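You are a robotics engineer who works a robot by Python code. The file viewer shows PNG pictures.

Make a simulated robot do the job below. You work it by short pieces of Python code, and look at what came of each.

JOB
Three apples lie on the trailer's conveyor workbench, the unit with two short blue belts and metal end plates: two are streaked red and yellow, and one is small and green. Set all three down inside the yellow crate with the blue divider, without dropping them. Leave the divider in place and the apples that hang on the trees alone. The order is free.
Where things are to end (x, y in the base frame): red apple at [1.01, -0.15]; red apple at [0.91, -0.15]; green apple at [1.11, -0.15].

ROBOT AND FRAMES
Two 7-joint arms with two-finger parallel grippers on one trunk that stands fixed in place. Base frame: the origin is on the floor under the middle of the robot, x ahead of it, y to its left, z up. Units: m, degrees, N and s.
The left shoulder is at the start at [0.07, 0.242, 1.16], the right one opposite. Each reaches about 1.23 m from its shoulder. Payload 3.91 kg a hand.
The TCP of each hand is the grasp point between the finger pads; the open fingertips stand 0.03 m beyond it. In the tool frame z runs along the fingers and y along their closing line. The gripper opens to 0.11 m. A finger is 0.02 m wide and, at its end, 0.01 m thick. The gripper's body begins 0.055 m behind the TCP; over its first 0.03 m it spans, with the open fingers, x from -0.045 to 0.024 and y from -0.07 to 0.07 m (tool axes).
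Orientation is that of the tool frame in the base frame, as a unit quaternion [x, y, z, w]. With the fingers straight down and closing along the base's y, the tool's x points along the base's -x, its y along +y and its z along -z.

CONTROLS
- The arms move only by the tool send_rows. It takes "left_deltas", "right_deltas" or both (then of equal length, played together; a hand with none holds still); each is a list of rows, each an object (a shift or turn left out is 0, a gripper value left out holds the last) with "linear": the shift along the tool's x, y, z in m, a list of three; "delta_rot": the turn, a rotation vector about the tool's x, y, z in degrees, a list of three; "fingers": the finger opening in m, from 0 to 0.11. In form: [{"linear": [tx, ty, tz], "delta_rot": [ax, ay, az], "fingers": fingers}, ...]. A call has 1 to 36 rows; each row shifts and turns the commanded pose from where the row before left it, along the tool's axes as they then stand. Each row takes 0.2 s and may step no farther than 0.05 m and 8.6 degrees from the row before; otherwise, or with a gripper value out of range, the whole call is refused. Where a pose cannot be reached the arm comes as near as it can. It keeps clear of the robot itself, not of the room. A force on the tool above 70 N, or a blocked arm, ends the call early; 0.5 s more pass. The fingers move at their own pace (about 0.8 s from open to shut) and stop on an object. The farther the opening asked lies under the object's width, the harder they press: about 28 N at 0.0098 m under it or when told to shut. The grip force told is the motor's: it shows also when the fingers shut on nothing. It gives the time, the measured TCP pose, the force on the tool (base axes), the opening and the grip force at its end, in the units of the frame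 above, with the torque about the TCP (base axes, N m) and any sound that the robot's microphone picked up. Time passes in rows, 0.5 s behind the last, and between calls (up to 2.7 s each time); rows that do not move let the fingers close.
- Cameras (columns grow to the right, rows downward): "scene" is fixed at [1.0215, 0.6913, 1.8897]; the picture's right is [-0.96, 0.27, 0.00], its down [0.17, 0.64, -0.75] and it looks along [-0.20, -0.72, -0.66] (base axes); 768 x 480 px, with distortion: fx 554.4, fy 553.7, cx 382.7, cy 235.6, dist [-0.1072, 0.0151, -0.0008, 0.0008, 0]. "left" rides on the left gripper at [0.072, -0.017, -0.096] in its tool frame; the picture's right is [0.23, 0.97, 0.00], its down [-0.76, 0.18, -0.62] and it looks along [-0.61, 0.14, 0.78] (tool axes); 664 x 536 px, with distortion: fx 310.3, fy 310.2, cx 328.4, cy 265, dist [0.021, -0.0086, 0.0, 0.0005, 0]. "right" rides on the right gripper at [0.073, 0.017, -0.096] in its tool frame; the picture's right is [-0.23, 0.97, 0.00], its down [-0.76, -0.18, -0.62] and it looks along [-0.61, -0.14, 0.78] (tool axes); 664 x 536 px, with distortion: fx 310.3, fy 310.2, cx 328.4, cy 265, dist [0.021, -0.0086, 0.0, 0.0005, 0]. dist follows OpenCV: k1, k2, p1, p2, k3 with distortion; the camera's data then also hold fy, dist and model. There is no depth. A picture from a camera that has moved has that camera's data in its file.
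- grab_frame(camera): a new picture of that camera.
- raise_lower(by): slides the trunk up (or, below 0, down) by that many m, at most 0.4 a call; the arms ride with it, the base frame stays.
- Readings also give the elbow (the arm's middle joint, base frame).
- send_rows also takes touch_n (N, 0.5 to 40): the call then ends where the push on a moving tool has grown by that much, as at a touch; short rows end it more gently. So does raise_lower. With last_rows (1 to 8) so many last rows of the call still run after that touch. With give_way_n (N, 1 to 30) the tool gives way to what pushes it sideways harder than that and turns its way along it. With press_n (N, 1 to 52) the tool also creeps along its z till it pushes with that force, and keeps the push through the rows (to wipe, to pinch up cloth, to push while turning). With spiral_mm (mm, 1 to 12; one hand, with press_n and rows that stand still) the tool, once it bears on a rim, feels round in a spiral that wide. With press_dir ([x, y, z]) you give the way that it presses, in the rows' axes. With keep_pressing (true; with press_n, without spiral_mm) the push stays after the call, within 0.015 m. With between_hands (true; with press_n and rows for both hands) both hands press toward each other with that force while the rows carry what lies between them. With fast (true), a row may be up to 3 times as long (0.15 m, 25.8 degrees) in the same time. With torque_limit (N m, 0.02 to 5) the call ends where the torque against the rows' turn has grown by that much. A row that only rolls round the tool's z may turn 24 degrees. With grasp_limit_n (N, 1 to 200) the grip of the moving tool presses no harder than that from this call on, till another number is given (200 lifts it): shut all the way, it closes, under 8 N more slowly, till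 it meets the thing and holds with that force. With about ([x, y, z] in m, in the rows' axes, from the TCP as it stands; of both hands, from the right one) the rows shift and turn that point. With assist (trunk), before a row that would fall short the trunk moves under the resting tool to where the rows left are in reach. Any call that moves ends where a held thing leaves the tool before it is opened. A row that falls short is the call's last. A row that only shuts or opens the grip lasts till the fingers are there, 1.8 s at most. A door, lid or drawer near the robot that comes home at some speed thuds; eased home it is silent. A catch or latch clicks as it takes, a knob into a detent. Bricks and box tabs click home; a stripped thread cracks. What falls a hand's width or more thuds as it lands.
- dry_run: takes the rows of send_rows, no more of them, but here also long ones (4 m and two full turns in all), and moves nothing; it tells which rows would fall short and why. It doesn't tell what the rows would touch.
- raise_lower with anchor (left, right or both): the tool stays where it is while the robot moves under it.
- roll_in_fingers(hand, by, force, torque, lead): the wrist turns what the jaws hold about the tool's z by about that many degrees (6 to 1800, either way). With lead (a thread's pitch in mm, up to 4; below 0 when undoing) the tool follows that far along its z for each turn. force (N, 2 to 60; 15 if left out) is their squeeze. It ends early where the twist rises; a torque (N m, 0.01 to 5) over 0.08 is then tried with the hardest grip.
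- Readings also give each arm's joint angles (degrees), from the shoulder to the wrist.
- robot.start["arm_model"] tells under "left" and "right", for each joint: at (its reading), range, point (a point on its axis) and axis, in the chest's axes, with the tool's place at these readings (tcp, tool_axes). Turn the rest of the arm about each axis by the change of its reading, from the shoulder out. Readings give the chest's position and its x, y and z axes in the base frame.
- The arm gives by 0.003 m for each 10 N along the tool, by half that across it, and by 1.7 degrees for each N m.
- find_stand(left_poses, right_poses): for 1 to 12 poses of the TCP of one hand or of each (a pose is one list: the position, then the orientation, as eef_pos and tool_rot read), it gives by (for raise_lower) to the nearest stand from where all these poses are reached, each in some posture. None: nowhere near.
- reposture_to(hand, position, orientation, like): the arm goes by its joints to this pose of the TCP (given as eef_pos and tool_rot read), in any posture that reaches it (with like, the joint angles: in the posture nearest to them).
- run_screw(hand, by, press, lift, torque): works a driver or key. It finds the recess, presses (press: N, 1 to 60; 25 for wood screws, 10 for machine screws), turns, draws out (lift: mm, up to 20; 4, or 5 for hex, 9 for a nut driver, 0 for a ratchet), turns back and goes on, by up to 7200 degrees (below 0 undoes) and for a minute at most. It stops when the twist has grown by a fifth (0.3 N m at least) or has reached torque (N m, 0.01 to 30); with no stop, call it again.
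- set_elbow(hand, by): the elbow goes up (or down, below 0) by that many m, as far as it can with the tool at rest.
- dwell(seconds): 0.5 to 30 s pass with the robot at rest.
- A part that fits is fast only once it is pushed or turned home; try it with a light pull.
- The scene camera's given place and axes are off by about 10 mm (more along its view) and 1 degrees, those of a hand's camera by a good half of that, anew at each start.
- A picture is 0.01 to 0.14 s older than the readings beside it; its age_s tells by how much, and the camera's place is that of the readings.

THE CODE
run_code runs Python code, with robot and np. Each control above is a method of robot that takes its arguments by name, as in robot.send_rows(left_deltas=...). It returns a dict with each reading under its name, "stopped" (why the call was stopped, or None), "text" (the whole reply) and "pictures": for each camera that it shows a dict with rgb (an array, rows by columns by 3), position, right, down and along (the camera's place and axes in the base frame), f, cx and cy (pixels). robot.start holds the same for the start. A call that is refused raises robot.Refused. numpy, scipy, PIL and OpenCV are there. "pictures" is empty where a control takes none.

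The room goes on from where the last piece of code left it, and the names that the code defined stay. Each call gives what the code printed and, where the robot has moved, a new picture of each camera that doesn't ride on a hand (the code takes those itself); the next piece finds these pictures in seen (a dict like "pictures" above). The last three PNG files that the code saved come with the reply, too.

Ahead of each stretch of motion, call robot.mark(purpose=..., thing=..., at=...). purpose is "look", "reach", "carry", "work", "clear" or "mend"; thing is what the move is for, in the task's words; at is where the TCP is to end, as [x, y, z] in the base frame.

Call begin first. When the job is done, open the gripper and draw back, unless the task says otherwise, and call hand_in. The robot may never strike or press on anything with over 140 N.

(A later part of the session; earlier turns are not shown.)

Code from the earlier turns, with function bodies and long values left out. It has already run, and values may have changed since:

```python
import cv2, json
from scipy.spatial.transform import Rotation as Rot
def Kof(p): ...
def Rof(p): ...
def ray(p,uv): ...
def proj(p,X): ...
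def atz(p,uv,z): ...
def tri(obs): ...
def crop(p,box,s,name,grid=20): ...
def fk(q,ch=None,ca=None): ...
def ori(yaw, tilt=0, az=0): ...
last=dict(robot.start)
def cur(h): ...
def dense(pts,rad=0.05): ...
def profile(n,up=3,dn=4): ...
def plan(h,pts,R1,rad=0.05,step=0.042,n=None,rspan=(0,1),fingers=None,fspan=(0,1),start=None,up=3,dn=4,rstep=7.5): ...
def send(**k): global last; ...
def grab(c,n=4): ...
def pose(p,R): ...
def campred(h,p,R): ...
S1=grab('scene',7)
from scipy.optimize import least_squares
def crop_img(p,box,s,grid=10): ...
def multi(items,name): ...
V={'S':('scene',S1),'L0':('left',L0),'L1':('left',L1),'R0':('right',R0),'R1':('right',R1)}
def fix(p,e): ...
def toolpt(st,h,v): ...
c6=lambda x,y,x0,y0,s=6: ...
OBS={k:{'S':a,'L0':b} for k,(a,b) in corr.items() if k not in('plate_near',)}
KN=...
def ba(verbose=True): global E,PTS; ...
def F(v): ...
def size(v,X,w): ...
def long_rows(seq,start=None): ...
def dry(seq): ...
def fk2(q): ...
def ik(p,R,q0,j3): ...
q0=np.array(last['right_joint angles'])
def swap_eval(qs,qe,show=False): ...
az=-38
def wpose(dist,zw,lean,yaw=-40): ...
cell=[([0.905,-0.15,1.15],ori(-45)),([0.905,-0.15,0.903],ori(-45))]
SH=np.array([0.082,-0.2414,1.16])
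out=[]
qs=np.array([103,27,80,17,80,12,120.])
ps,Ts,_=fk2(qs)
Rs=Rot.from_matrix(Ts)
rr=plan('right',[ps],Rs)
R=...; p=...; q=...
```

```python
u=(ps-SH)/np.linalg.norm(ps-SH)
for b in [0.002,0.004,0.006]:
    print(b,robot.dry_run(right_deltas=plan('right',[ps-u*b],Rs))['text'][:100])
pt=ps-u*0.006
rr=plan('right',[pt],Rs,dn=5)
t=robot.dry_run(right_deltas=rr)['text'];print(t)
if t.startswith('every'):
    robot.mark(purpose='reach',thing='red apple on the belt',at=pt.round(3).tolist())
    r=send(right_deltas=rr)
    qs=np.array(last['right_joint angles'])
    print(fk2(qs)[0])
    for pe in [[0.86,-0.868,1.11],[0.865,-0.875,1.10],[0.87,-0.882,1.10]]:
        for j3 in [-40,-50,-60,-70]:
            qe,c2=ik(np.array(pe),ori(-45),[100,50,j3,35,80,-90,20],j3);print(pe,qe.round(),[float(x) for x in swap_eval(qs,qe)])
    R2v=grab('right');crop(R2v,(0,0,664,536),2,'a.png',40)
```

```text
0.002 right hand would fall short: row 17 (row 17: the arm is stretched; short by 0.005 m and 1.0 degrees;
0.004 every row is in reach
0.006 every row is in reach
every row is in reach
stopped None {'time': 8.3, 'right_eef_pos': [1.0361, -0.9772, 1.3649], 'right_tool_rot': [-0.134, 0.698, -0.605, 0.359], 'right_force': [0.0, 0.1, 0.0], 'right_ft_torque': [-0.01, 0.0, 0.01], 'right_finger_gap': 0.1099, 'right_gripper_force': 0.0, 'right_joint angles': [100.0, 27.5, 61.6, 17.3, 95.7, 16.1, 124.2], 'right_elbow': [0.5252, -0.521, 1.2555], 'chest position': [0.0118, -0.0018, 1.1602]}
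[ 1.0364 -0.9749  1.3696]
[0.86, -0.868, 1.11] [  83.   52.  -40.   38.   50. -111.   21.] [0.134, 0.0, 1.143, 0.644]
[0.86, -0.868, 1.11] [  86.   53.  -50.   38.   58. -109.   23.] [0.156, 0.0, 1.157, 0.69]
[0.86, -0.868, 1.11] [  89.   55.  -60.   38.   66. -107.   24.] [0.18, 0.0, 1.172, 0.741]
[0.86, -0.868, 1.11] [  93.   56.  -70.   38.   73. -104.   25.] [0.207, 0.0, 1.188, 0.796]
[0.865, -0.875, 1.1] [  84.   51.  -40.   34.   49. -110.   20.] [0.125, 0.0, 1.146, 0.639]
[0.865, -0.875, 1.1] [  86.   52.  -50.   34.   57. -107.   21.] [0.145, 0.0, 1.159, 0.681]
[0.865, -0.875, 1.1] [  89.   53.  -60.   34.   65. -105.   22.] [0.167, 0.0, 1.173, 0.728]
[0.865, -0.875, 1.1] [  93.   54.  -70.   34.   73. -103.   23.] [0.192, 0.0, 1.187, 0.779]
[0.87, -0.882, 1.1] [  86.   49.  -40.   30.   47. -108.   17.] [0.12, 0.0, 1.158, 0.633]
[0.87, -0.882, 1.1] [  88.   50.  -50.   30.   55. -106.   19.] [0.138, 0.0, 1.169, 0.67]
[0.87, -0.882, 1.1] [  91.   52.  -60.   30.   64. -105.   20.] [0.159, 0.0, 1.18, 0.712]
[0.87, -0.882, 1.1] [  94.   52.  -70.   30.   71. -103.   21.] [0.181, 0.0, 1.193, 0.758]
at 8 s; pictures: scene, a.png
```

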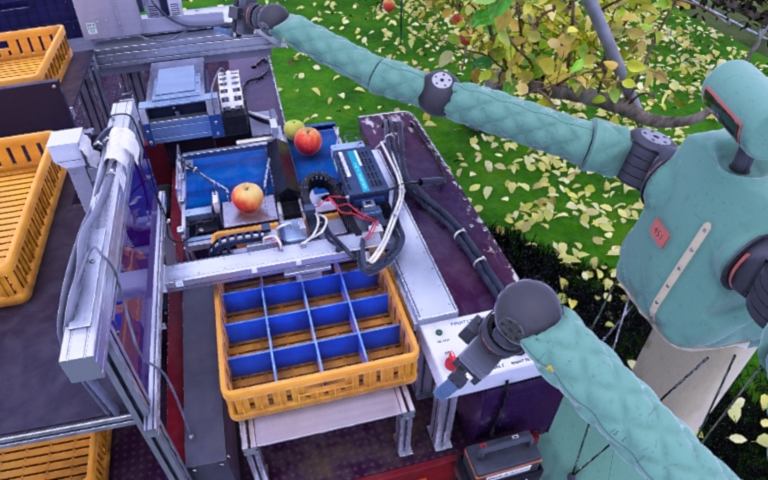

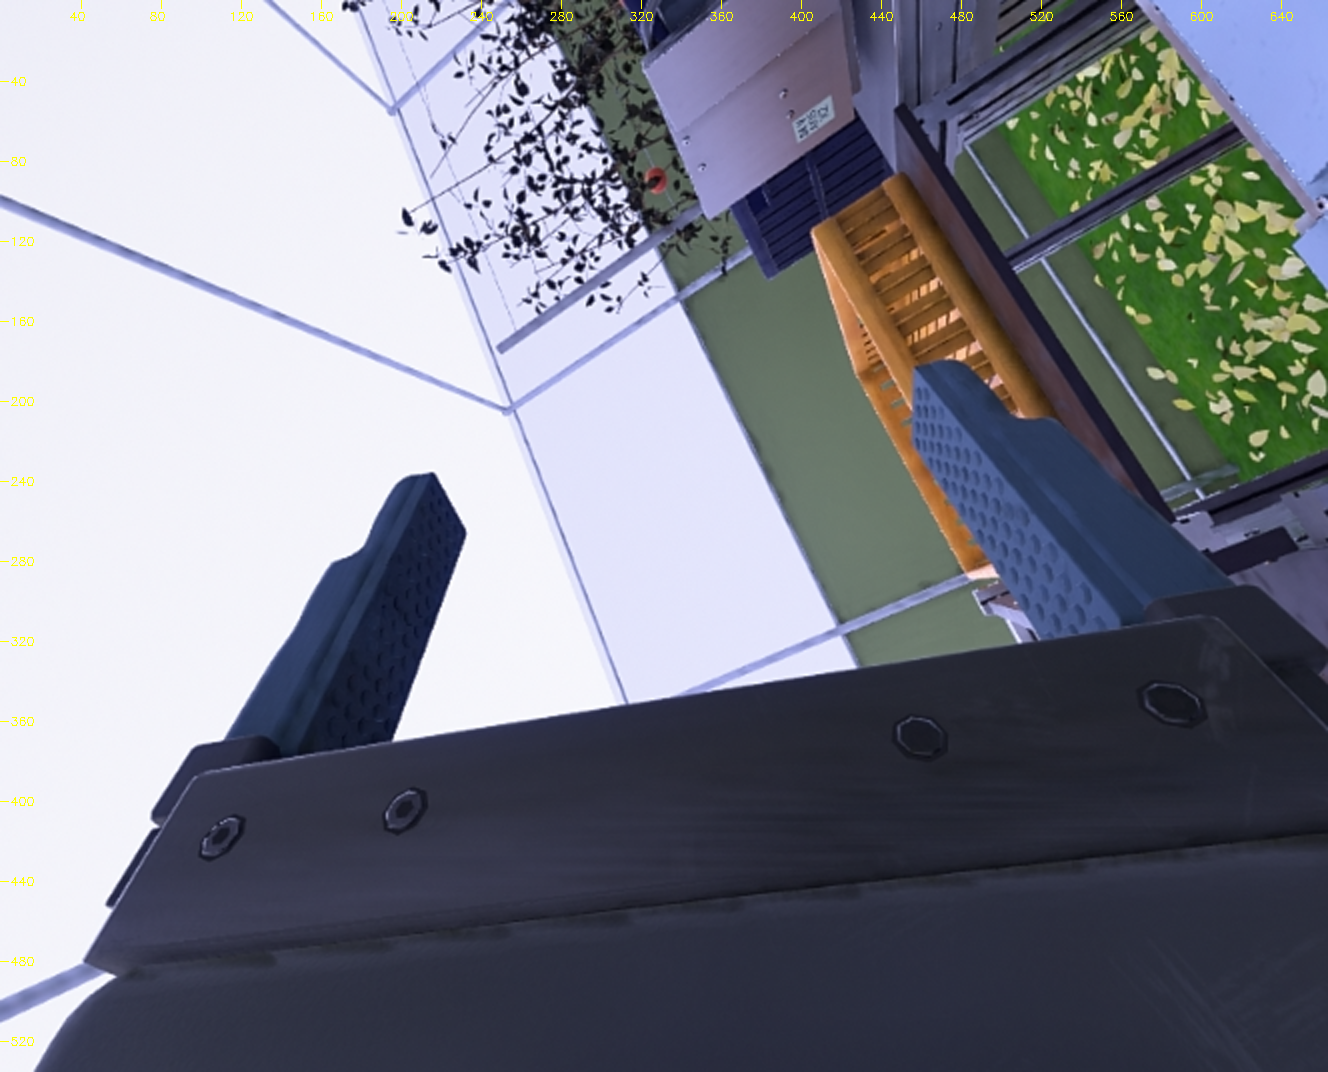

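```python
pe=np.array([0.868,-0.880,1.10])
qe,c2=ik(pe,ori(-45),[100,50,-68,35,80,-90,20],-68);print(qe.round(1),swap_eval(qs,qe))
robot.mark(purpose='reach',thing='red apple on the belt',at=pe.tolist())
try:
    r=robot.reposture_to(hand='right',position=pe.tolist(),orientation=ori(-45).as_quat().tolist(),like=qe.tolist());last=r;print(r['text'])
    R3=grab('right');ST3=dict(last);crop(R3,(0,0,664,536),2,'a.png',40)
except robot.Refused as e: print('refused',e)
```

```text
[  92.6   53.   -68.    31.6   70.3 -103.2   21.5] (np.float64(0.18), np.float64(0.0), np.float64(1.188), np.float64(0.755))
time: 14.0
left_eef_pos: [0.7486, 0.2186, 1.1714]
left_tool_rot: [0.454, 0.871, -0.087, 0.169]
left_force: [0.3, -0.2, 0.4]
left_ft_torque: [-0.02, 0.01, 0.0]
left_finger_gap: 0.11
left_gripper_force: 0.0
left_joint angles: [87.7, 53.0, -64.9, 110.6, 95.2, -90.0, 3.3]
left_elbow: [0.4201, 0.6554, 1.1629]
right_eef_pos: [0.8687, -0.8809, 1.0991]
right_tool_rot: [0.383, 0.924, 0.0, 0.0]
right_force: [0.2, 0.7, 0.5]
right_ft_torque: [-0.01, 0.0, 0.0]
right_finger_gap: 0.1099
right_gripper_force: 0.2
right_joint angles: [92.5, 52.9, -66.6, 31.9, 69.1, -103.9, 21.6]
right_elbow: [0.4226, -0.6544, 1.1906]
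trunk travel left (down, up): [-0.605, 0.335]
chest position: [0.0114, -0.0016, 1.1594]
chest axes: [[1.0, 0.0, -0.0098], [0.0, 1.0, 0.0019], [0.0098, -0.0019, 0.9999]]
at 14 s; pictures: scene, a.png
```

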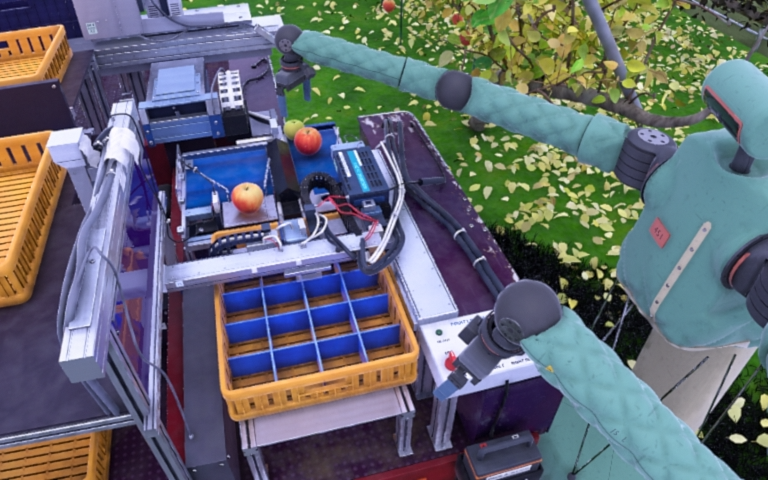

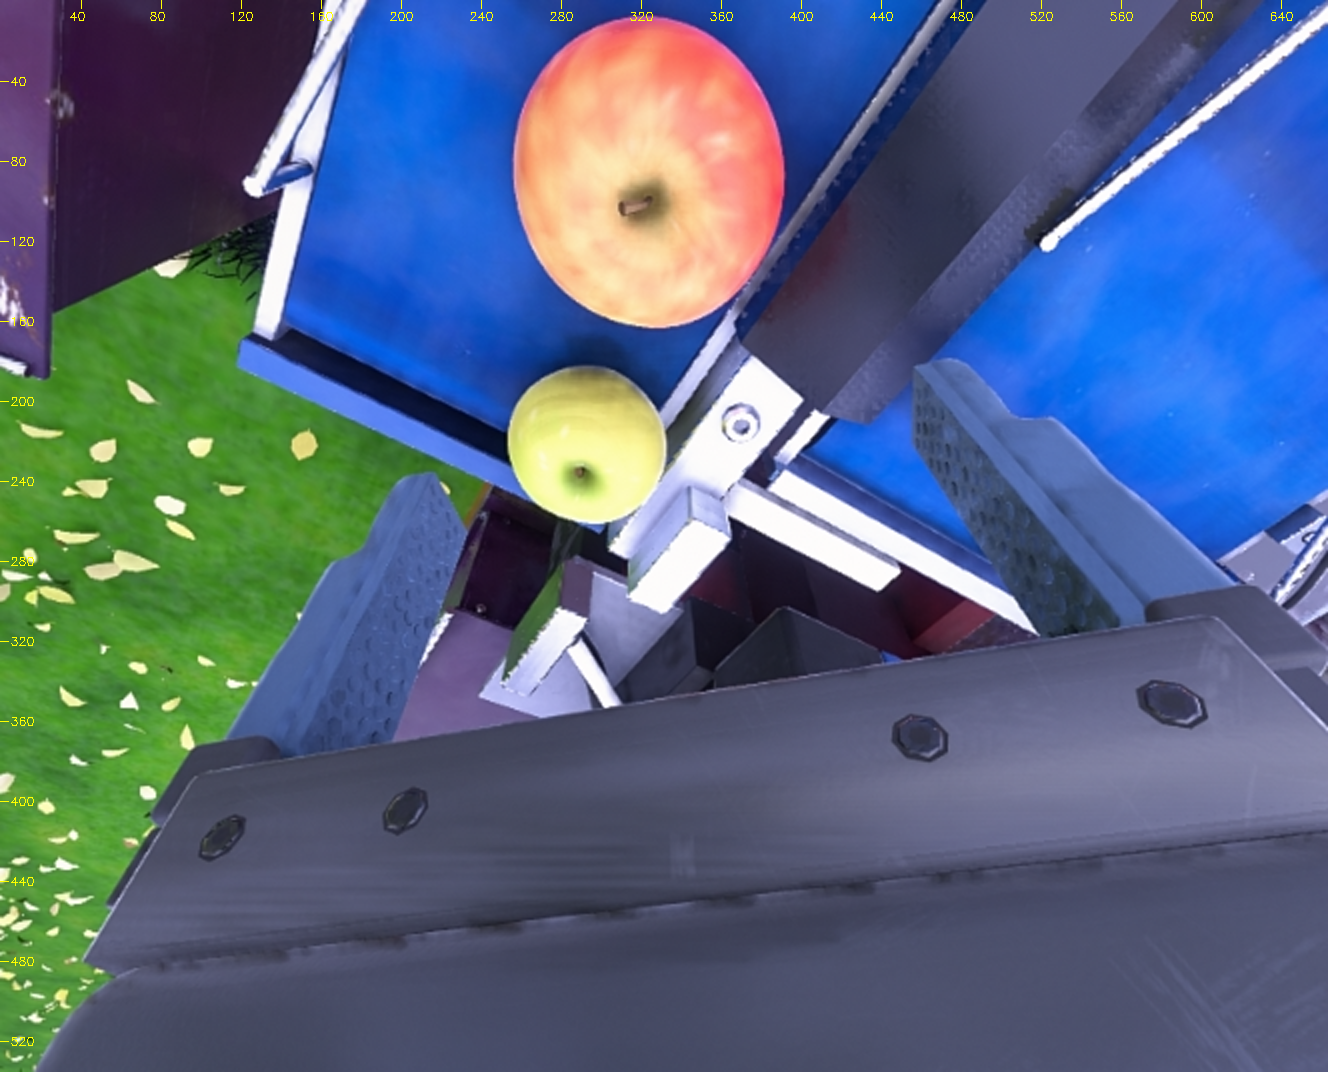

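```python
S3=grab('scene',7)
V['R3']=('right',R3)
def outline(p,c,r0,r1,n=72,skip=None):
    im=cv2.GaussianBlur(p['rgb'].astype(np.float32),(0,0),0.7); g=im[...,0]-im[...,2]*0.5
    pts=[]
    for a in np.linspace(0,2*np.pi,n,endpoint=False):
        if skip and skip(np.degrees(a)): continue
        rs=np.arange(r0,r1,0.25);xs=(c[0]+rs*np.cos(a)).astype(np.float32);ys=(c[1]+rs*np.sin(a)).astype(np.float32)
        v=cv2.remap(g,xs[None],ys[None],cv2.INTER_LINEAR)[0];d=v[8:]-v[:-8];i=np.argmin(d)+4;pts.append((xs[i],ys[i]))
    return np.array(pts,float)
def cone(p,pts):
    D=np.array([ray(p,uv)[1] for uv in pts]);m=D.mean(0);m/=np.linalg.norm(m)
    f=lambda x:(np.arccos(D@(x[:3]/np.linalg.norm(x[:3])))-x[3])*p['f']
    s=least_squares(lambda x:np.r_[f(x),np.linalg.norm(x[:3])-1],np.r_[m,np.arccos(D@m).mean()],loss='cauchy')
    d=s.x[:3]/np.linalg.norm(s.x[:3]);return tuple(proj(p,p['position']+d)[0]),s.x[3],f(s.x)
ang={}
for k,v,c,r0,r1,sk in [('R2','R3',(324,86),55,86,None),('G','R3',(293,221),30,48,None),('R2','R1',(321.7,267.5),22,35,lambda a:110<a<145),('G','R1',(291.3,304.7),14,26,lambda a:280<a<335),('R2','S',(307.3,140.3),9,19,lambda a:180<a<270),('G','S',(293.3,129),6,15,lambda a:a<100 or a>340)]:
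    uv,al,res=cone(F(v),outline(V[v][1],c,r0,r1,skip=sk));OBS[k][v]=uv;ang[k,v]=al;print(k,v,np.round(uv,1),al,np.median(abs(res)).round(2))
    if v=='R3':print(res[::4].round(1))
OBS['Gstem']['R3']=(290,235.5)
OBS['bolt']={'R1':c6(726,821,210,170),'R3':(370,212)}
OBS['guide_end']={'R1':c6(150,466,210,170),'R3':(126,92.5)}
OBS['guide2_end']={'R1':c6(1152,721,210,170),'R3':(523.5,121),'S':(268.7,157.7)}
OBS['sens_a']={'R1':c6(622,943,210,170),'R3':(345,258)}
OBS['sens_b']={'R1':c6(493,1030,210,170),'R3':(314,297.5)}
OBS['sens_c']={'R1':c6(543,1064,210,170),'R3':(331.5,306)}
OBS['s2']={'R1':c6(345,1000,210,170),'R3':(279,303)}
OBS['roof_c']={'R1':c6(754,748,210,170),'R3':(374.5,178)}
OBS['R2stemtip']={'R1':c6(645,671,210,170),'R3':(311,104.5)}
multi([(S3,(262,20,335,160),8),(R3,(230,150,440,320),4)],'a.png')
ba()
for (k,v),al in ang.items(): print(k,v,2*np.sin(al)*np.linalg.norm(PTS[k]-F(v)['position']))
print(proj(F('S'),toolpt(ST3,'right',[[0,.063,.029],[0,-.055,.03]])))
```

```text
R2 R3 [324.  94.] 0.18649892924801648 0.49
[ 0.5  0.7  0.3  0.4  0.6 -0.9 -0.7 -0.5 -0.4  0.2  0.7  0.6  0.5 -0.
 -0.5 -0.7 -0.7 -0.3]
G R3 [293.7 222.6] 0.1236156166097771 0.41
[ 0.5  0.5  0.8  0.4  0.2 -0.8 -0.9 -0.4 -0.2  0.6  0.6  0.5 -0.1 -0.3
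 -0.2 -0.3 -0.7 -0.8]
R2 R1 [321.5 267.5] 0.09181367740837054 0.26
G R1 [291.6 304.6] 0.06308639999056254 0.22
R2 S [307.6 140.5] 0.024423684143849104 0.19
G S [293.8 129. ] 0.017995057838292375 0.27
[[ 0.0021 -0.0124 -0.0056  0.0004 -0.0021  0.0084]
 [-0.0031 -0.0057 -0.001  -0.004  -0.0115 -0.0016]
 [-0.0027 -0.0024  0.0002  0.0013 -0.0043 -0.0075]] [ 0.0096 -0.    ] rms 0.34463706854943826 1.774406990678392
A1 [ 0.8557 -0.0985  0.9051] {'S': [-0.1, 0.2], 'L0': [0.0, -0.6], 'L1': [0.3, 0.5]}
B1 [ 0.9551 -0.1004  0.9032] {'S': [0.5, 0.0], 'L0': [-0.3, 0.0], 'L1': [0.5, -0.0]}
C1 [ 1.0553 -0.1005  0.9027] {'S': [0.1, -0.1], 'L0': [-0.1, -0.1], 'L1': [0.3, -0.1]}
A2 [ 0.8565 -0.1994  0.9033] {'S': [-0.3, -0.2], 'L0': [0.2, -0.5], 'L1': [0.2, 0.0]}
B2 [ 0.9559 -0.2002  0.9028] {'S': [0.1, -0.1], 'L0': [0.0, -0.2], 'L1': [0.3, -0.1]}
A3 [ 0.8566 -0.2946  0.9087] {'S': [0.1, 0.1], 'L0': [-0.1, -0.4]}
C3 [ 1.0543 -0.2992  0.9034] {'S': [-0.1, -0.1], 'L0': [0.2, -0.3], 'L1': [-0.1, 0.1]}
end1 [ 1.152  -0.0999  0.9026] {'S': [-0.2, -0.1], 'L0': [0.4, -0.5], 'L1': [-0.1, 0.3]}
clip1 [ 0.9584 -0.2703  0.9931] {'S': [-0.0, 0.3], 'L0': [-0.1, -0.3], 'L1': [-0.0, 0.4]}
clip2 [ 1.0631 -0.2712  0.9921] {'S': [-0.1, 0.0], 'L0': [0.1, -0.4], 'L1': [0.1, 0.4]}
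plate_far [ 0.9967 -0.2634  0.9667] {'S': [0.0, 0.0], 'L0': [0.0, -0.3]}
C2 [ 1.0554 -0.2     0.9026] {'S': [0.0, -0.1], 'L1': [0.3, 0.0]}
B3 [ 0.9551 -0.2975  0.9051] {'S': [0.0, -0.1], 'L1': [0.3, 0.1]}
end2 [ 1.1503 -0.1963  0.9049] {'S': [-0.0, 0.2], 'L1': [-0.1, 0.3]}
end3 [ 1.1515 -0.2982  0.9032] {'S': [0.0, -0.0], 'L1': [0.1, 0.1]}
ready [ 0.6907 -0.0245  0.942 ] {'S': [-0.1, 0.2], 'L1': [-0.0, 0.4]}
tag [ 1.237  -0.2747  0.9872] {'S': [-0.0, 0.1], 'L1': [-0.1, 0.3]}
Astem [ 1.0541 -0.5958  0.9952] {'S': [0.1, -0.1], 'L1': [0.4, 0.0]}
R2 [ 0.8443 -0.8518  0.9634] {'S': [-0.1, -0.1], 'R1': [0.4, -0.2], 'R3': [-0.5, 0.3]}
G [ 0.8749 -0.955   0.9523] {'S': [-0.1, -0.1], 'R1': [0.2, -0.2], 'R3': [-0.3, 0.2]}
Gstem [ 0.8722 -0.9521  0.9795] {'S': [0.1, 0.3], 'R1': [0.6, 0.3], 'R3': [-0.6, 0.3]}
fender corner [ 0.6229 -1.1018  0.8864] {'S': [-0.1, -0.0], 'R1': [0.4, -0.1]}
cyan end [ 0.749  -0.6412  1.0397] {'S': [-0.1, -0.0], 'R1': [0.4, -0.1]}
white1 end [ 0.7783 -0.6434  1.0393] {'S': [-0.2, -0.1], 'R1': [0.4, -0.2]}
white1 end2 [ 0.7783 -0.5203  1.039 ] {'S': [0.4, 0.1], 'R1': [0.7, 0.0]}
white2 end2 [ 0.736  -0.5633  1.0397] {'S': [0.2, 0.0], 'R1': [0.6, -0.1]}
white2 end [ 0.7366 -0.6419  1.0403] {'S': [-0.4, -0.1], 'R1': [0.4, -0.3]}
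sensor [ 0.9392 -0.9807  0.9717] {'S': [0.1, 0.1], 'R1': [0.3, 0.1]}
bolt [ 0.9293 -0.9126  0.9471] {'R1': [0.1, -0.1], 'R3': [-0.3, 0.2]}
guide_end [ 0.7314 -0.9222  0.9568] {'R1': [0.5, -0.1], 'R3': [-0.6, 0.2]}
guide2_end [ 0.9754 -0.7932  0.9561] {'R1': [0.3, 0.3], 'R3': [-0.5, 0.3], 'S': [0.1, 0.2]}
sens_a [ 0.9275 -0.9528  0.9714] {'R1': [0.4, -0.1], 'R3': [-0.4, 0.3]}
sens_b [ 0.9278 -1.0091  0.9728] {'R1': [0.5, -0.2], 'R3': [-0.4, 0.3]}
sens_c [ 0.9471 -1.007   0.9764] {'R1': [0.3, -0.1], 'R3': [-0.4, 0.2]}
s2 [ 0.9156 -1.074   0.9323] {'R1': [0.7, -0.5], 'R3': [-0.5, 0.5]}
roof_c [ 0.9132 -0.885   0.9475] {'R1': [0.7, -0.0], 'R3': [-0.6, 0.3]}
R2stemtip [ 0.8378 -0.855   0.9985] {'R1': [-0.1, -0.0], 'R3': [-0.4, 0.2]}
R2 R3 0.08693506867207261
G R3 0.06978221521390371
R2 R1 0.08761808598102858
G R1 0.06968516137539758
R2 S 0.08850659032638741
G S 0.06850203843759994
[[283.1474 116.0346]
 [306.0015 100.5232]]
at 14 s; pictures: a.png
```

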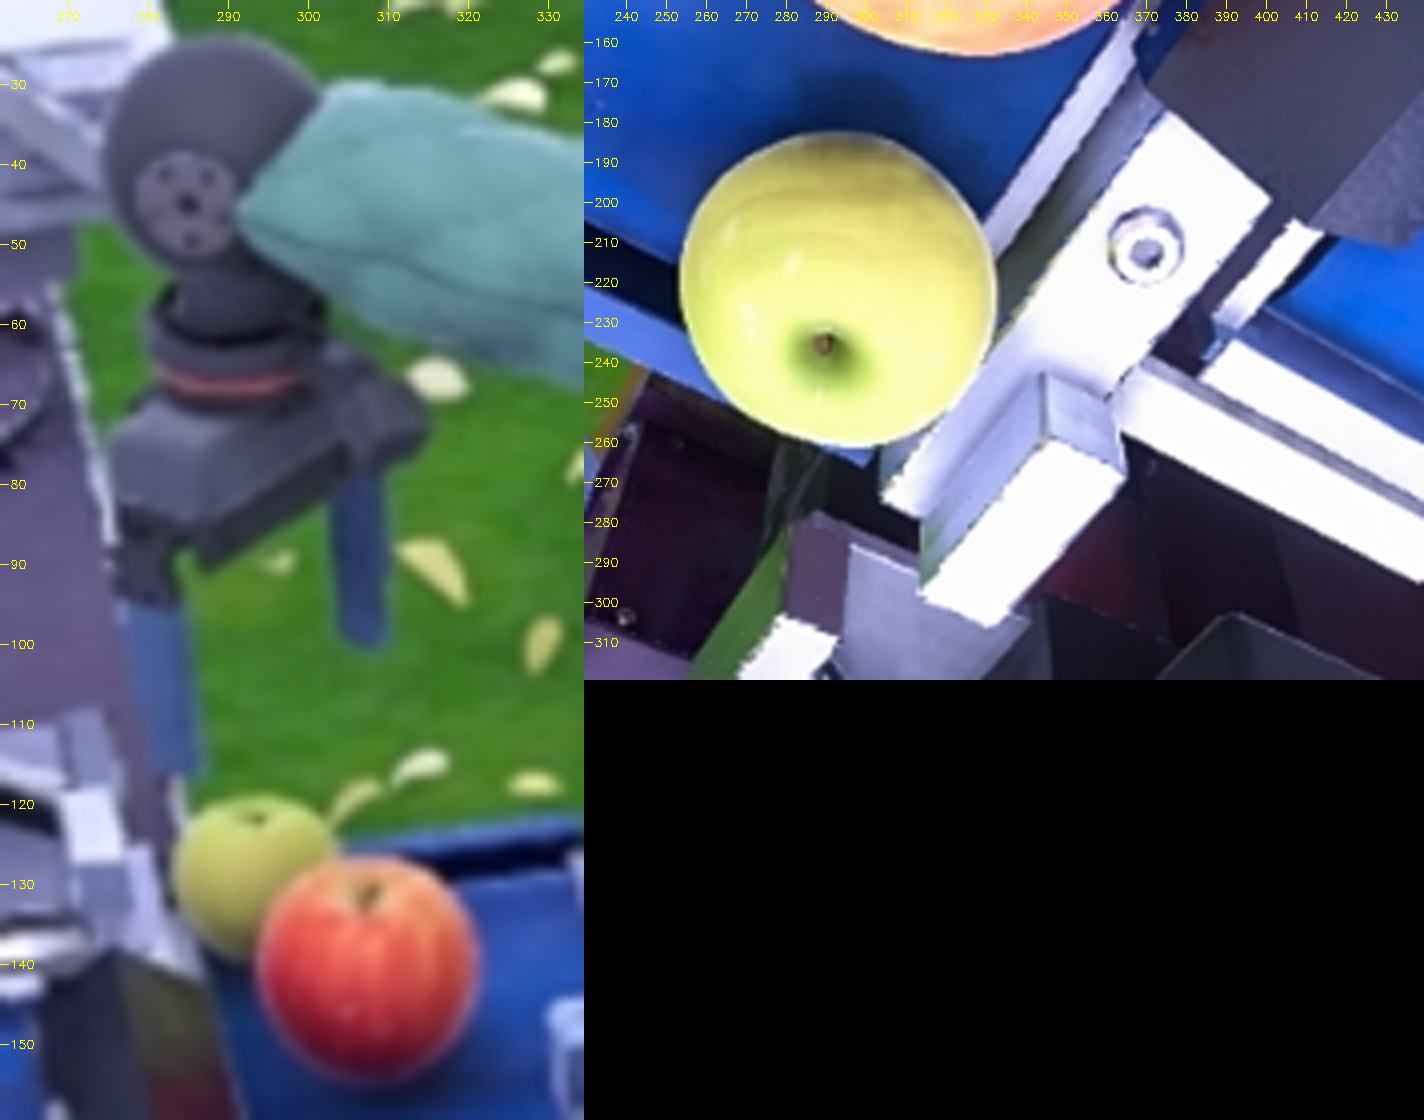

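```python
KN+=[('S',ST3,'right',(0,.063,.029),(283.6,116.2),.7),('S',ST3,'right',(0,-.055,.03),(306.2,100.3),.7)];ba(False)
q=np.array(last['right_joint angles'])
for j3 in [-66,-90,-110,-125]:
    print(j3)
    for p,R in [cur('right'),([0.844,-0.852,0.986],ori(-45)),([0.905,-.15,1.15],ori(-45)),([0.905,-.15,.903],ori(-45)),([1.005,-.15,.903],ori(-45)),([1.105,-.15,.892],ori(-45,8,5))]:
        qq,c=ik(np.array(p),R,q,j3);print('  ',np.round(p,2),qq.round(),fk2(qq)[2][3])
print(dry([([0.844,-0.852,0.986],ori(-45)),([0.844,-0.852,1.15],ori(-45)),([0.905,-.15,1.15],ori(-45)),([0.905,-.15,.903],ori(-45))]))
for nm,a,b in [('endbar top outer',c6(105,685,210,170),(121,184)),('plate end',None,(304.5,273))]:
    for z in [0.93,0.94,0.947]: print(nm,z,a and atz(F('R1'),a,z),atz(F('R3'),b,z))
for z in [0.915,0.92,0.925,0.93,0.935,0.94,0.945]:
    print(z,'belt end',atz(F('S'),(328,129.5),z)[1].round(4),atz(F('R3'),(200,190),z)[1].round(4),'bar far',atz(F('S'),(328,121.8),z)[1].round(4),atz(F('R3'),(200,220),z)[1].round(4),'bar near',atz(F('R3'),(200,205),z)[1].round(4))
```

```text
-66
   [ 0.87 -0.88  1.1 ] [  92.   53.  -66.   31.   69. -104.   21.] [ 0.4363 -0.6507  1.1857]
   [ 0.84 -0.85  0.99] [ 80.  61. -66.  49.  77. -97.  31.] [ 0.3707 -0.6983  1.1209]
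   [ 0.9  -0.15  1.15] [  88.   29.  -66.   80.   84. -112.   94.] [ 0.5711 -0.4748  1.1568]
   [ 0.9  -0.15  0.9 ] [  71.   30.  -66.   83.   71. -101.   92.] [ 0.5425 -0.4855  1.0119]
   [ 1.   -0.15  0.9 ] [ 75.  22. -66.  62.  68. -98.  81.] [ 0.5814 -0.4103  1.0349]
   [ 1.1  -0.15  0.89] [ 78.  12. -66.  40.  63. -86.  69.] [ 0.6086 -0.3235  1.0621]
-90
   [ 0.87 -0.88  1.1 ] [100.  54. -90.  31.  87. -99.  22.] [ 0.4278 -0.6548  1.2174]
   [ 0.84 -0.85  0.99] [ 92.  62. -90.  49.  90. -91.  32.] [ 0.3662 -0.7028  1.1668]
   [ 0.9  -0.15  1.15] [103.  32. -90.  80.  99. -98.  93.] [ 0.5501 -0.4946  1.2633]
   [ 0.9  -0.15  0.9 ] [ 86.  33. -90.  83.  87. -87.  95.] [ 0.5537 -0.5054  1.1225]
   [ 1.   -0.15  0.9 ] [ 86.  24. -90.  62.  88. -87.  83.] [ 0.5896 -0.4277  1.1239]
   [ 1.1  -0.15  0.89] [ 86.  14. -90.  40.  85. -78.  71.] [ 0.6141 -0.335   1.118 ]
-110
   [ 0.87 -0.88  1.1 ] [ 106.   53. -110.   31.  101.  -94.   22.] [ 0.4258 -0.6519  1.2446]
   [ 0.84 -0.85  0.99] [ 102.   61. -110.   49.  101.  -86.   31.] [ 0.368  -0.6996  1.205 ]
   [ 0.9  -0.15  1.15] [ 115.   30. -110.   80.  112.  -87.   90.] [ 0.5293 -0.4807  1.3513]
   [ 0.9  -0.15  0.9 ] [  99.   31. -110.   83.   99.  -75.   94.] [ 0.5598 -0.4914  1.2149]
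   [ 1.   -0.15  0.9 ] [  96.   22. -110.   62.  103.  -77.   82.] [ 0.5939 -0.4154  1.1985]
   [ 1.1  -0.15  0.89] [  92.   13. -110.   40.  104.  -72.   71.] [ 0.6172 -0.3268  1.1649]
-125
   [ 0.87 -0.88  1.1 ] [ 111.   52. -125.   31.  113.  -91.   21.] [ 0.4274 -0.6458  1.265 ]
   [ 0.84 -0.85  0.99] [ 109.   60. -125.   49.  110.  -82.   30.] [ 0.3731 -0.6925  1.2346]
   [ 0.9  -0.15  1.15] [ 124.   26. -125.   80.  123.  -79.   86.] [ 0.5119 -0.4505  1.4158]
   [ 0.9  -0.15  0.9 ] [ 107.   27. -125.   83.  110.  -66.   91.] [ 0.562  -0.4608  1.2838]
   [ 1.   -0.15  0.9 ] [ 103.   19. -125.   62.  116.  -70.   79.] [ 0.5952 -0.3896  1.2519]
   [ 1.1  -0.15  0.89] [  97.   11. -125.   40.  118.  -67.   69.] [ 0.6183 -0.3102  1.1974]
every row is in reach
endbar top outer 0.93 [ 0.7763 -1.017   0.93  ] [ 0.7306 -1.0125  0.93  ]
endbar top outer 0.94 [ 0.7726 -1.0076  0.94  ] [ 0.7342 -1.0051  0.94  ]
endbar top outer 0.947 [ 0.7701 -1.001   0.947 ] [ 0.7367 -0.9999  0.947 ]
plate end 0.93 None [ 0.9201 -1.0182  0.93  ]
plate end 0.94 None [ 0.9165 -1.0106  0.94  ]
plate end 0.947 None [ 0.9139 -1.0053  0.947 ]
0.915 belt end -0.9841 -0.9907 bar far -1.0368 -1.0231 bar near -1.0064
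0.92 belt end -0.9757 -0.9876 bar far -1.0281 -1.0194 bar near -1.003
0.925 belt end -0.9672 -0.9845 bar far -1.0193 -1.0158 bar near -0.9996
0.93 belt end -0.9588 -0.9814 bar far -1.0106 -1.0121 bar near -0.9963
0.935 belt end -0.9503 -0.9783 bar far -1.0019 -1.0084 bar near -0.9929
0.94 belt end -0.9418 -0.9752 bar far -0.9932 -1.0047 bar near -0.9895
0.945 belt end -0.9334 -0.9722 bar far -0.9844 -1.0011 bar near -0.9861
at 14 s; pictures: scene
```

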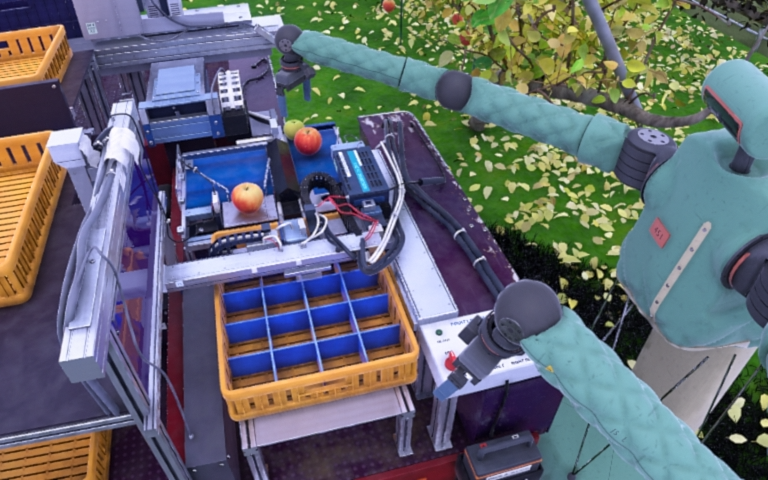

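```python
g=PTS['R2'].copy();g[2]=0.985;print(g)
robot.mark(purpose='reach',thing='red apple on the belt',at=g.round(3).tolist())
r=robot.set_elbow(hand='right',by=0.07);last=r;print(r['right_joint angles'],r['right_elbow'],r['right_eef_pos'])
rr=plan('right',[g+[0,0,.05],g],ori(-45),rad=0.04,step=0.028,up=2,dn=4)
rr+=[{'fingers':0.0}]
r=send(right_deltas=rr,grasp_limit_n=20)
R4=grab('right');ST4=dict(last);S4=grab('scene',6)
multi([(R4,(0,0,664,536),1.5,40),(S4,(265,60,365,170),7)],'a.png')
```

```text
[ 0.8444 -0.8519  0.985 ]
[110.6, 52.0, -122.5, 31.9, 110.4, -91.9, 21.7] [0.4096, -0.6474, 1.2685] [0.8685, -0.8808, 1.099]
stopped None {'time': 19.8, 'right_eef_pos': [0.8428, -0.8509, 0.9841], 'right_tool_rot': [0.382, 0.924, -0.002, 0.0], 'right_force': [0.5, -0.2, -0.3], 'right_ft_torque': [0.04, 0.02, -0.01], 'right_finger_gap': 0.0859, 'right_gripper_force': 17.8, 'right_joint angles': [106.8, 60.4, -119.9, 49.9, 106.0, -83.5, 31.4], 'right_elbow': [0.3582, -0.6972, 1.228], 'chest position': [0.0113, -0.002, 1.1589]}
at 20 s; pictures: scene, a.png
```

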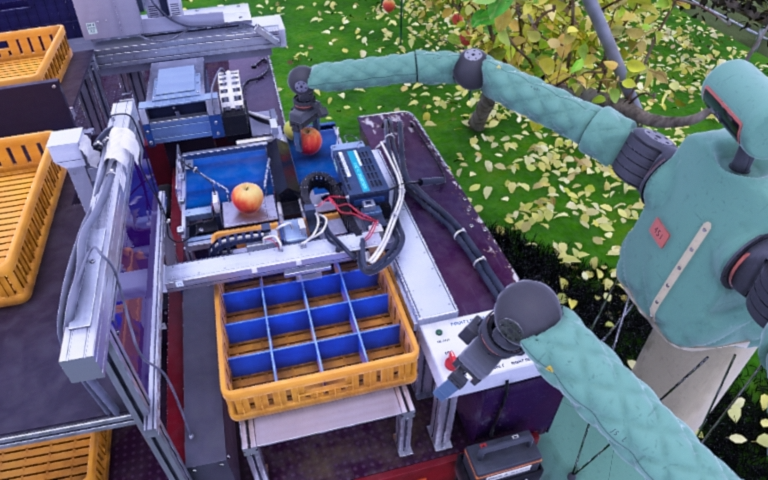

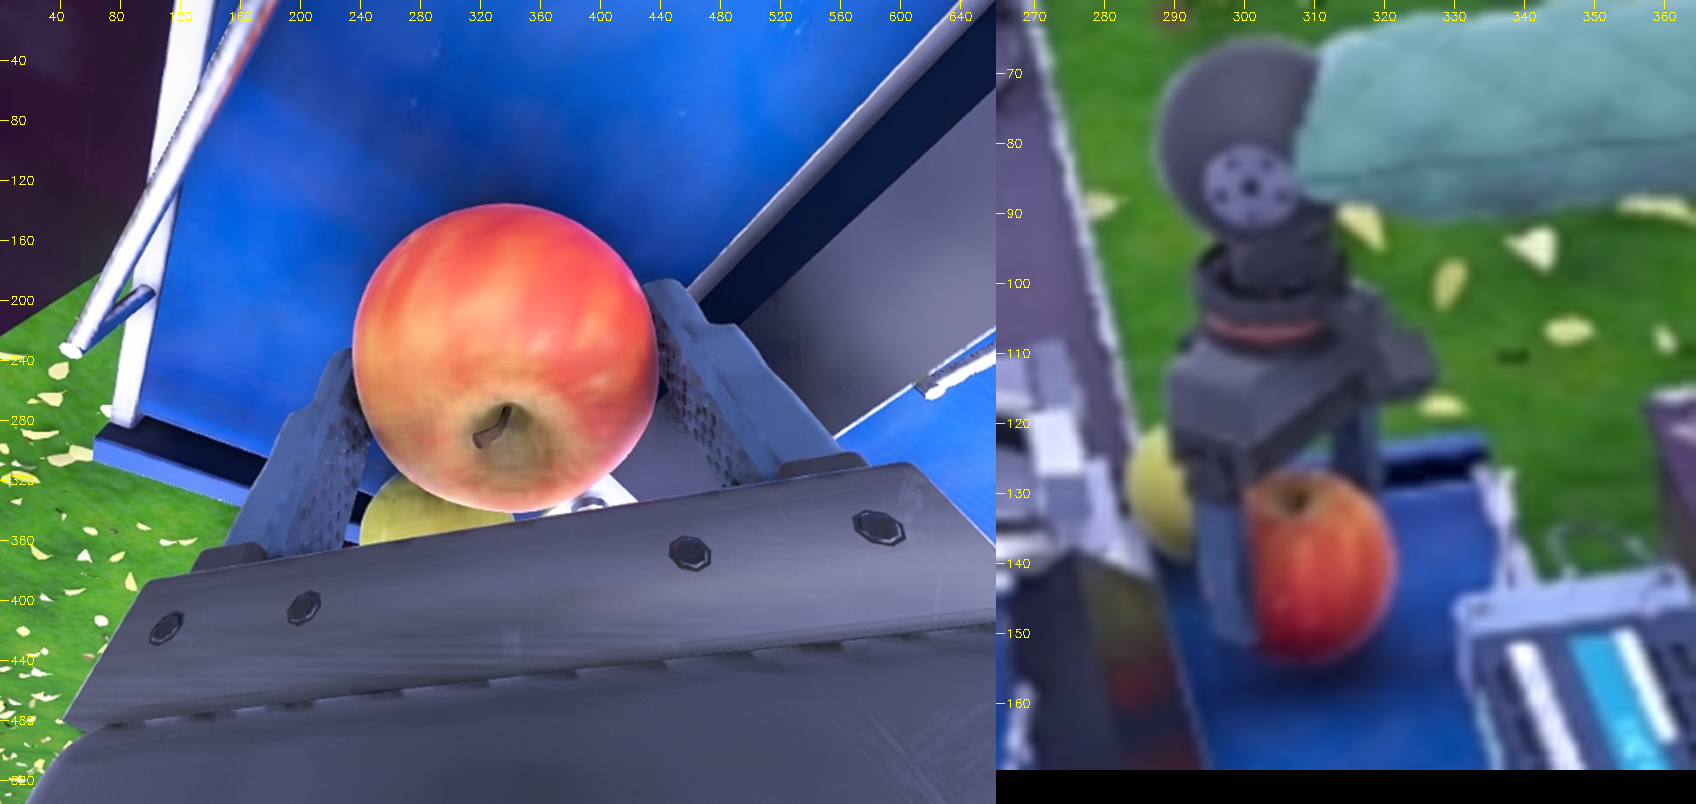

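```python
def inhand(p,st,c,r0,r1,d,skip=None):
    C=fix(p,E[2]);uv,al,res=cone(C,outline(p,c,r0,r1,skip=skip));o,dd=ray(C,uv);X=o+dd*d/2/np.sin(al)
    return np.round(uv,1),round(al,4),np.median(abs(res)).round(2),Rot.from_quat(st['right_tool_rot']).inv().apply(X-np.array(st['right_eef_pos'])),X
print(inhand(R4,ST4,(337,238),90,112,0.0874,skip=lambda a:40<a<140))
c1=np.array([0.9058,-0.150,0.99])
rr=plan('right',[[0.844,-0.848,1.165],[c1[0],c1[1],1.165],c1],ori(-45),rad=0.12,step=0.044,up=4,dn=5)
t=robot.dry_run(right_deltas=rr)['text'];print(len(rr),t)
if t.startswith('every'):
    robot.mark(purpose='carry',thing='red apple',at=[0.906,-0.15,0.903])
    r=send(right_deltas=rr)
    R5=grab('right');ST5=dict(last);S5=grab('scene',6);L5=grab('left')
    print(inhand(R5,ST5,(337,238),90,112,0.0874))
    crop(R5,(0,0,664,536),2,'a.png',40);multi([(S5,(280,180,420,350),5),(L5,(160,180,330,370),5)],'b.png')
```

```text
(array([335. , 240.4]), np.float64(0.3161), np.float64(0.49), array([-0.0034,  0.001 ,  0.0218]), array([ 0.8459, -0.8527,  0.9623]))
27 every row is in reach
stopped None {'time': 26.2, 'right_eef_pos': [0.9068, -0.1496, 0.9925], 'right_tool_rot': [0.382, 0.924, 0.001, 0.002], 'right_force': [0.4, -0.1, -1.8], 'right_ft_torque': [0.0, -0.02, -0.03], 'right_finger_gap': 0.0859, 'right_gripper_force': 18.1, 'right_joint angles': [108.7, 29.9, -116.2, 82.9, 108.0, -75.6, 92.0], 'right_elbow': [0.5349, -0.4827, 1.3016], 'chest position': [0.0142, 0.0017, 1.1605]}
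(array([335.7, 241.3]), np.float64(0.3176), np.float64(0.91), array([-0.0034,  0.0009,  0.0202]), array([ 0.9099, -0.1514,  0.9723]))
at 26 s; pictures: scene, a.png, b.png
```

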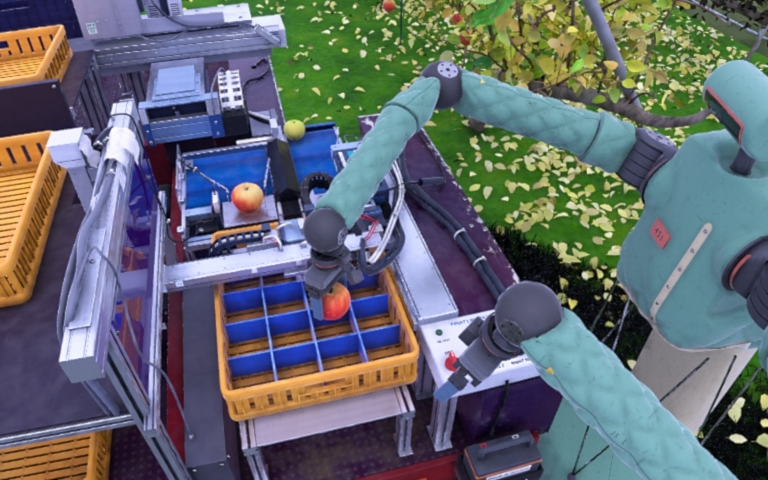

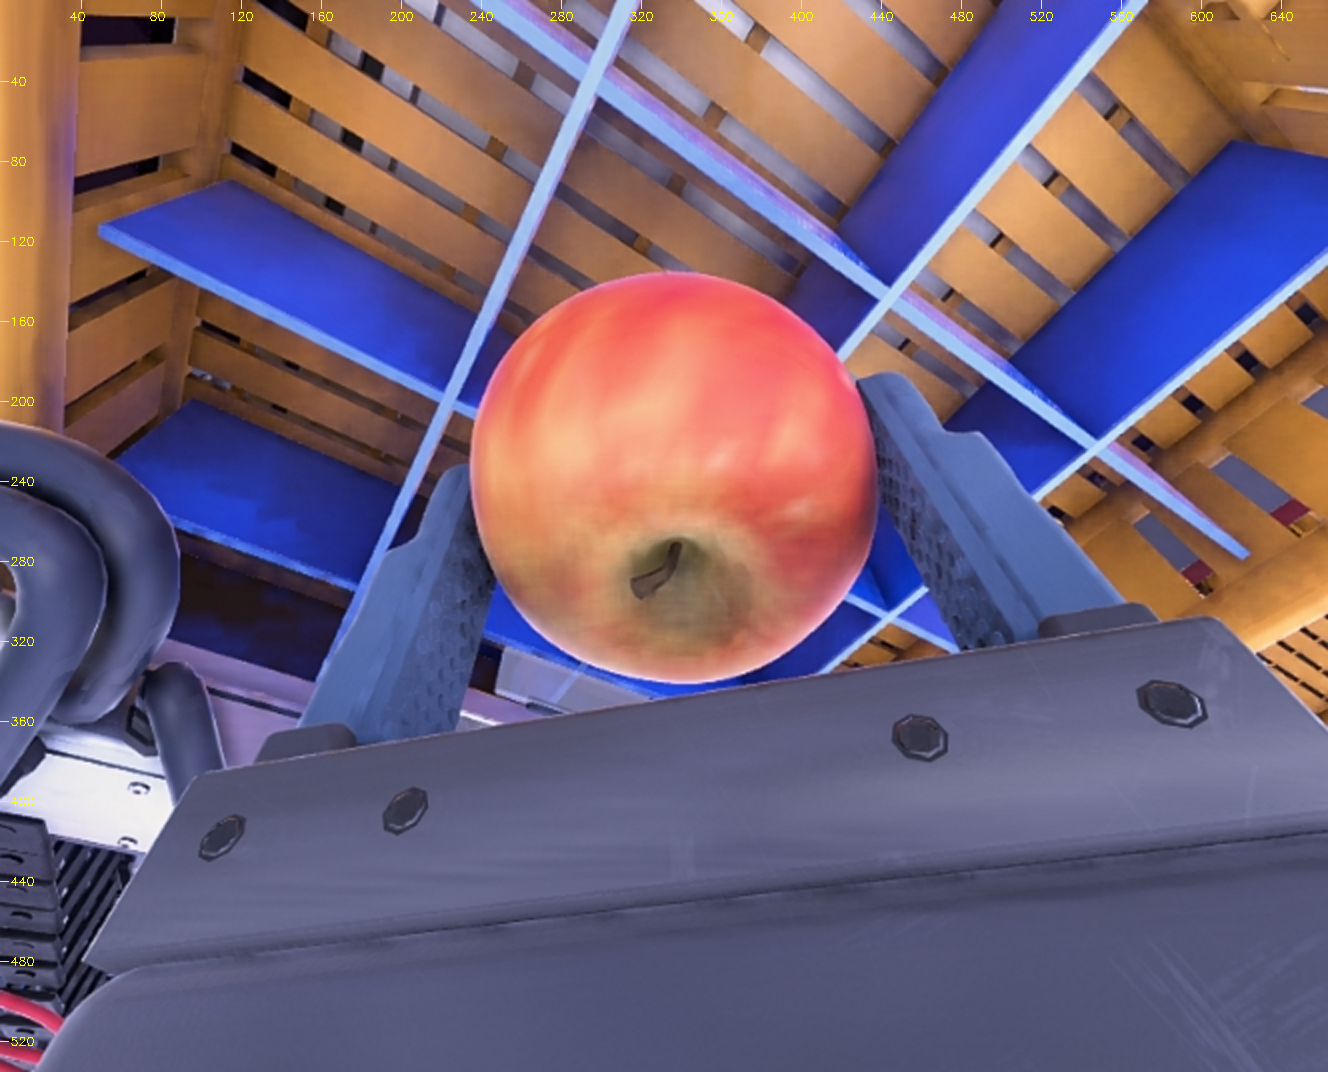

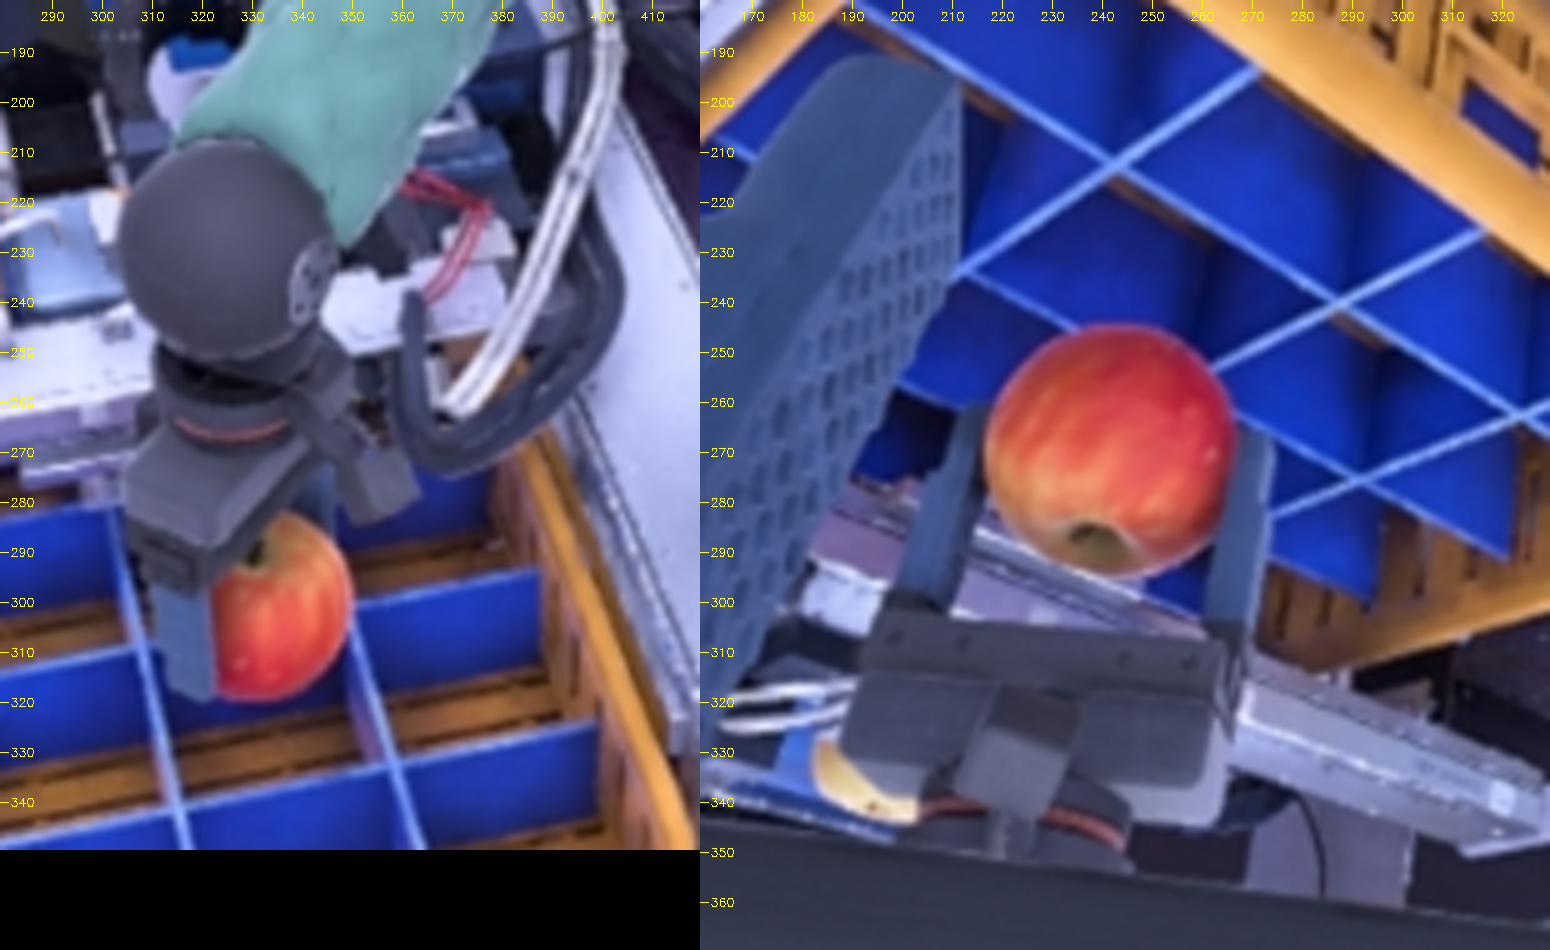

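```python
V['R4']=('right',R4);V['R5']=('right',R5);V['L5']=('left',L5)
OBS['guide_end']['R4']=(47,233);OBS['guide2_end']['R4']=(622,262)
for k,uv in {'A1':(294.5,42),'B1':(444.5,149.5),'C1':(546.5,224.5),'A2':(224,199.5),'C2':(444,307),'end1':(623,277.5)}.items(): OBS[k]['R5']=uv
OBS['end2n']={'S':(386.8,293),'R5':(50,115.5)}
for k,xy in {'A1':(1116,164),'B1':(1338,303),'C1':(1521,416),'A2':(966,270),'C2':(1360,481),'end2':(1510,559),'end3':(1371,603)}.items(): OBS[k]['L5']=c6(xy[0]-700,xy[1],160,180,5)
uv,al5,res=cone(fix(R5,E[2]),outline(R5,(337,238),90,112,skip=lambda a:200<a<340));print(uv,al5)
uvl,all_,res=cone(fix(L5,E[1]),outline(L5,(242,269),19,31));print(uvl)
OBS['held']={'R5':uv,'L5':uvl,'S':(331.3,300.6)}
KN+=[('S',ST5,'right',(0,.051,.029),(317.3,318.3),.7)]
ba(False);print(E)
for k in ['A1','B1','C1','A2','B2','C2','end1','end2','held','G','Astem']: print(k,PTS[k],{v:np.round(proj(F(v),PTS[k])[0]-uv,1).tolist() for v,uv in OBS[k].items()})
p,R=cur('right');print('held offset',PTS['held']-p,2*np.sin(al5)*np.linalg.norm(PTS['held']-F('R5')['position']))
print('cell',np.mean([PTS[k] for k in ['A1','B1','A2','B2']],0))
print('thick',atz(F('R5'),(263,100),.903),atz(F('R5'),(273,100),.903))
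for uv in [(89,285),(75,245),(40,217),(70,340),(100,345)]:print('cable',atz(F('R5'),uv,.985),atz(F('R5'),uv,.96))
print('floor',[(z,proj(F('R5'),[PTS['end2n'][0],PTS['end2n'][1]+.002,z])[0]) for z in [.835,.84,.845]],(114,90))
```

```text
(np.float64(336.4912755634735), np.float64(241.71209867991695)) 0.31732261380373716
(np.float64(242.69808426599067), np.float64(270.04996087369364))
[[ 0.0023 -0.0144 -0.0067  0.0017 -0.0014  0.0068]
 [-0.0031 -0.0058 -0.0008 -0.0034 -0.0112 -0.0011]
 [-0.0037 -0.0028 -0.0008  0.0032 -0.0087 -0.0101]]
A1 [ 0.857 -0.102  0.902] {'S': [-0.5, 0.1], 'L0': [-3.2, -0.7], 'L1': [0.3, 0.1], 'R5': [-0.7, -2.6], 'L5': [0.4, 0.1]}
B1 [ 0.9563 -0.1014  0.9028] {'S': [0.5, -0.0], 'L0': [-1.1, 0.5], 'L1': [0.8, 0.2], 'R5': [-0.7, -1.7], 'L5': [0.6, 0.2]}
C1 [ 1.0567 -0.1022  0.9016] {'S': [0.1, -0.1], 'L0': [-1.1, -0.1], 'L1': [0.4, -0.2], 'R5': [0.0, -1.3], 'L5': [0.2, -0.2]}
A2 [ 0.8569 -0.2001  0.9026] {'S': [-0.1, -0.2], 'L0': [-0.2, -0.5], 'L1': [0.4, -0.2], 'R5': [-0.8, -0.6], 'L5': [0.1, -0.3]}
B2 [ 0.9568 -0.2017  0.9019] {'S': [0.1, -0.2], 'L0': [-0.9, -0.1], 'L1': [0.4, -0.2]}
C2 [ 1.0561 -0.2009  0.9015] {'S': [0.3, 0.1], 'L1': [0.4, -0.3], 'R5': [-0.2, -0.3], 'L5': [0.4, -0.5]}
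end1 [ 1.1534 -0.1012  0.9023] {'S': [-0.2, -0.1], 'L0': [-0.4, -0.2], 'L1': [-0.0, 0.5], 'R5': [-0.1, -1.2]}
end2 [ 1.1518 -0.1978  0.9042] {'S': [-0.0, 0.2], 'L1': [-0.0, 0.3], 'L5': [0.1, 0.0]}
held [ 0.9079 -0.149   0.9752] {'R5': [-0.9, -2.0], 'L5': [0.5, 0.5], 'S': [-1.3, -0.5]}
G [ 0.8756 -0.9541  0.9531] {'S': [-0.1, -0.1], 'R1': [0.1, -0.2], 'R3': [0.4, 0.3]}
Astem [ 1.0549 -0.5974  0.9951] {'S': [0.1, -0.1], 'L1': [0.5, -0.1]}
held offset [ 0.0011  0.0006 -0.0173] 0.08533532853908667
cell [ 0.9067 -0.1513  0.9023]
thick [ 0.8551 -0.1335  0.903 ] [ 0.8597 -0.1307  0.903 ]
cable [ 0.8241 -0.2196  0.985 ] [ 0.8147 -0.252   0.96  ]
cable [ 0.8169 -0.199   0.985 ] [ 0.8058 -0.2263  0.96  ]
cable [ 0.8049 -0.1914  0.985 ] [ 0.7909 -0.2169  0.96  ]
cable [ 0.8206 -0.2661  0.985 ] [ 0.8103 -0.3098  0.96  ]
cable [ 0.8341 -0.2632  0.985 ] [ 0.8271 -0.3061  0.96  ]
floor [(0.835, array([115.769 ,  86.3552])), (0.84, array([112.0669,  87.6817])), (0.845, array([108.2288,  89.0569]))] (114, 90)
at 26 s; pictures: none, as the robot has not moved
```

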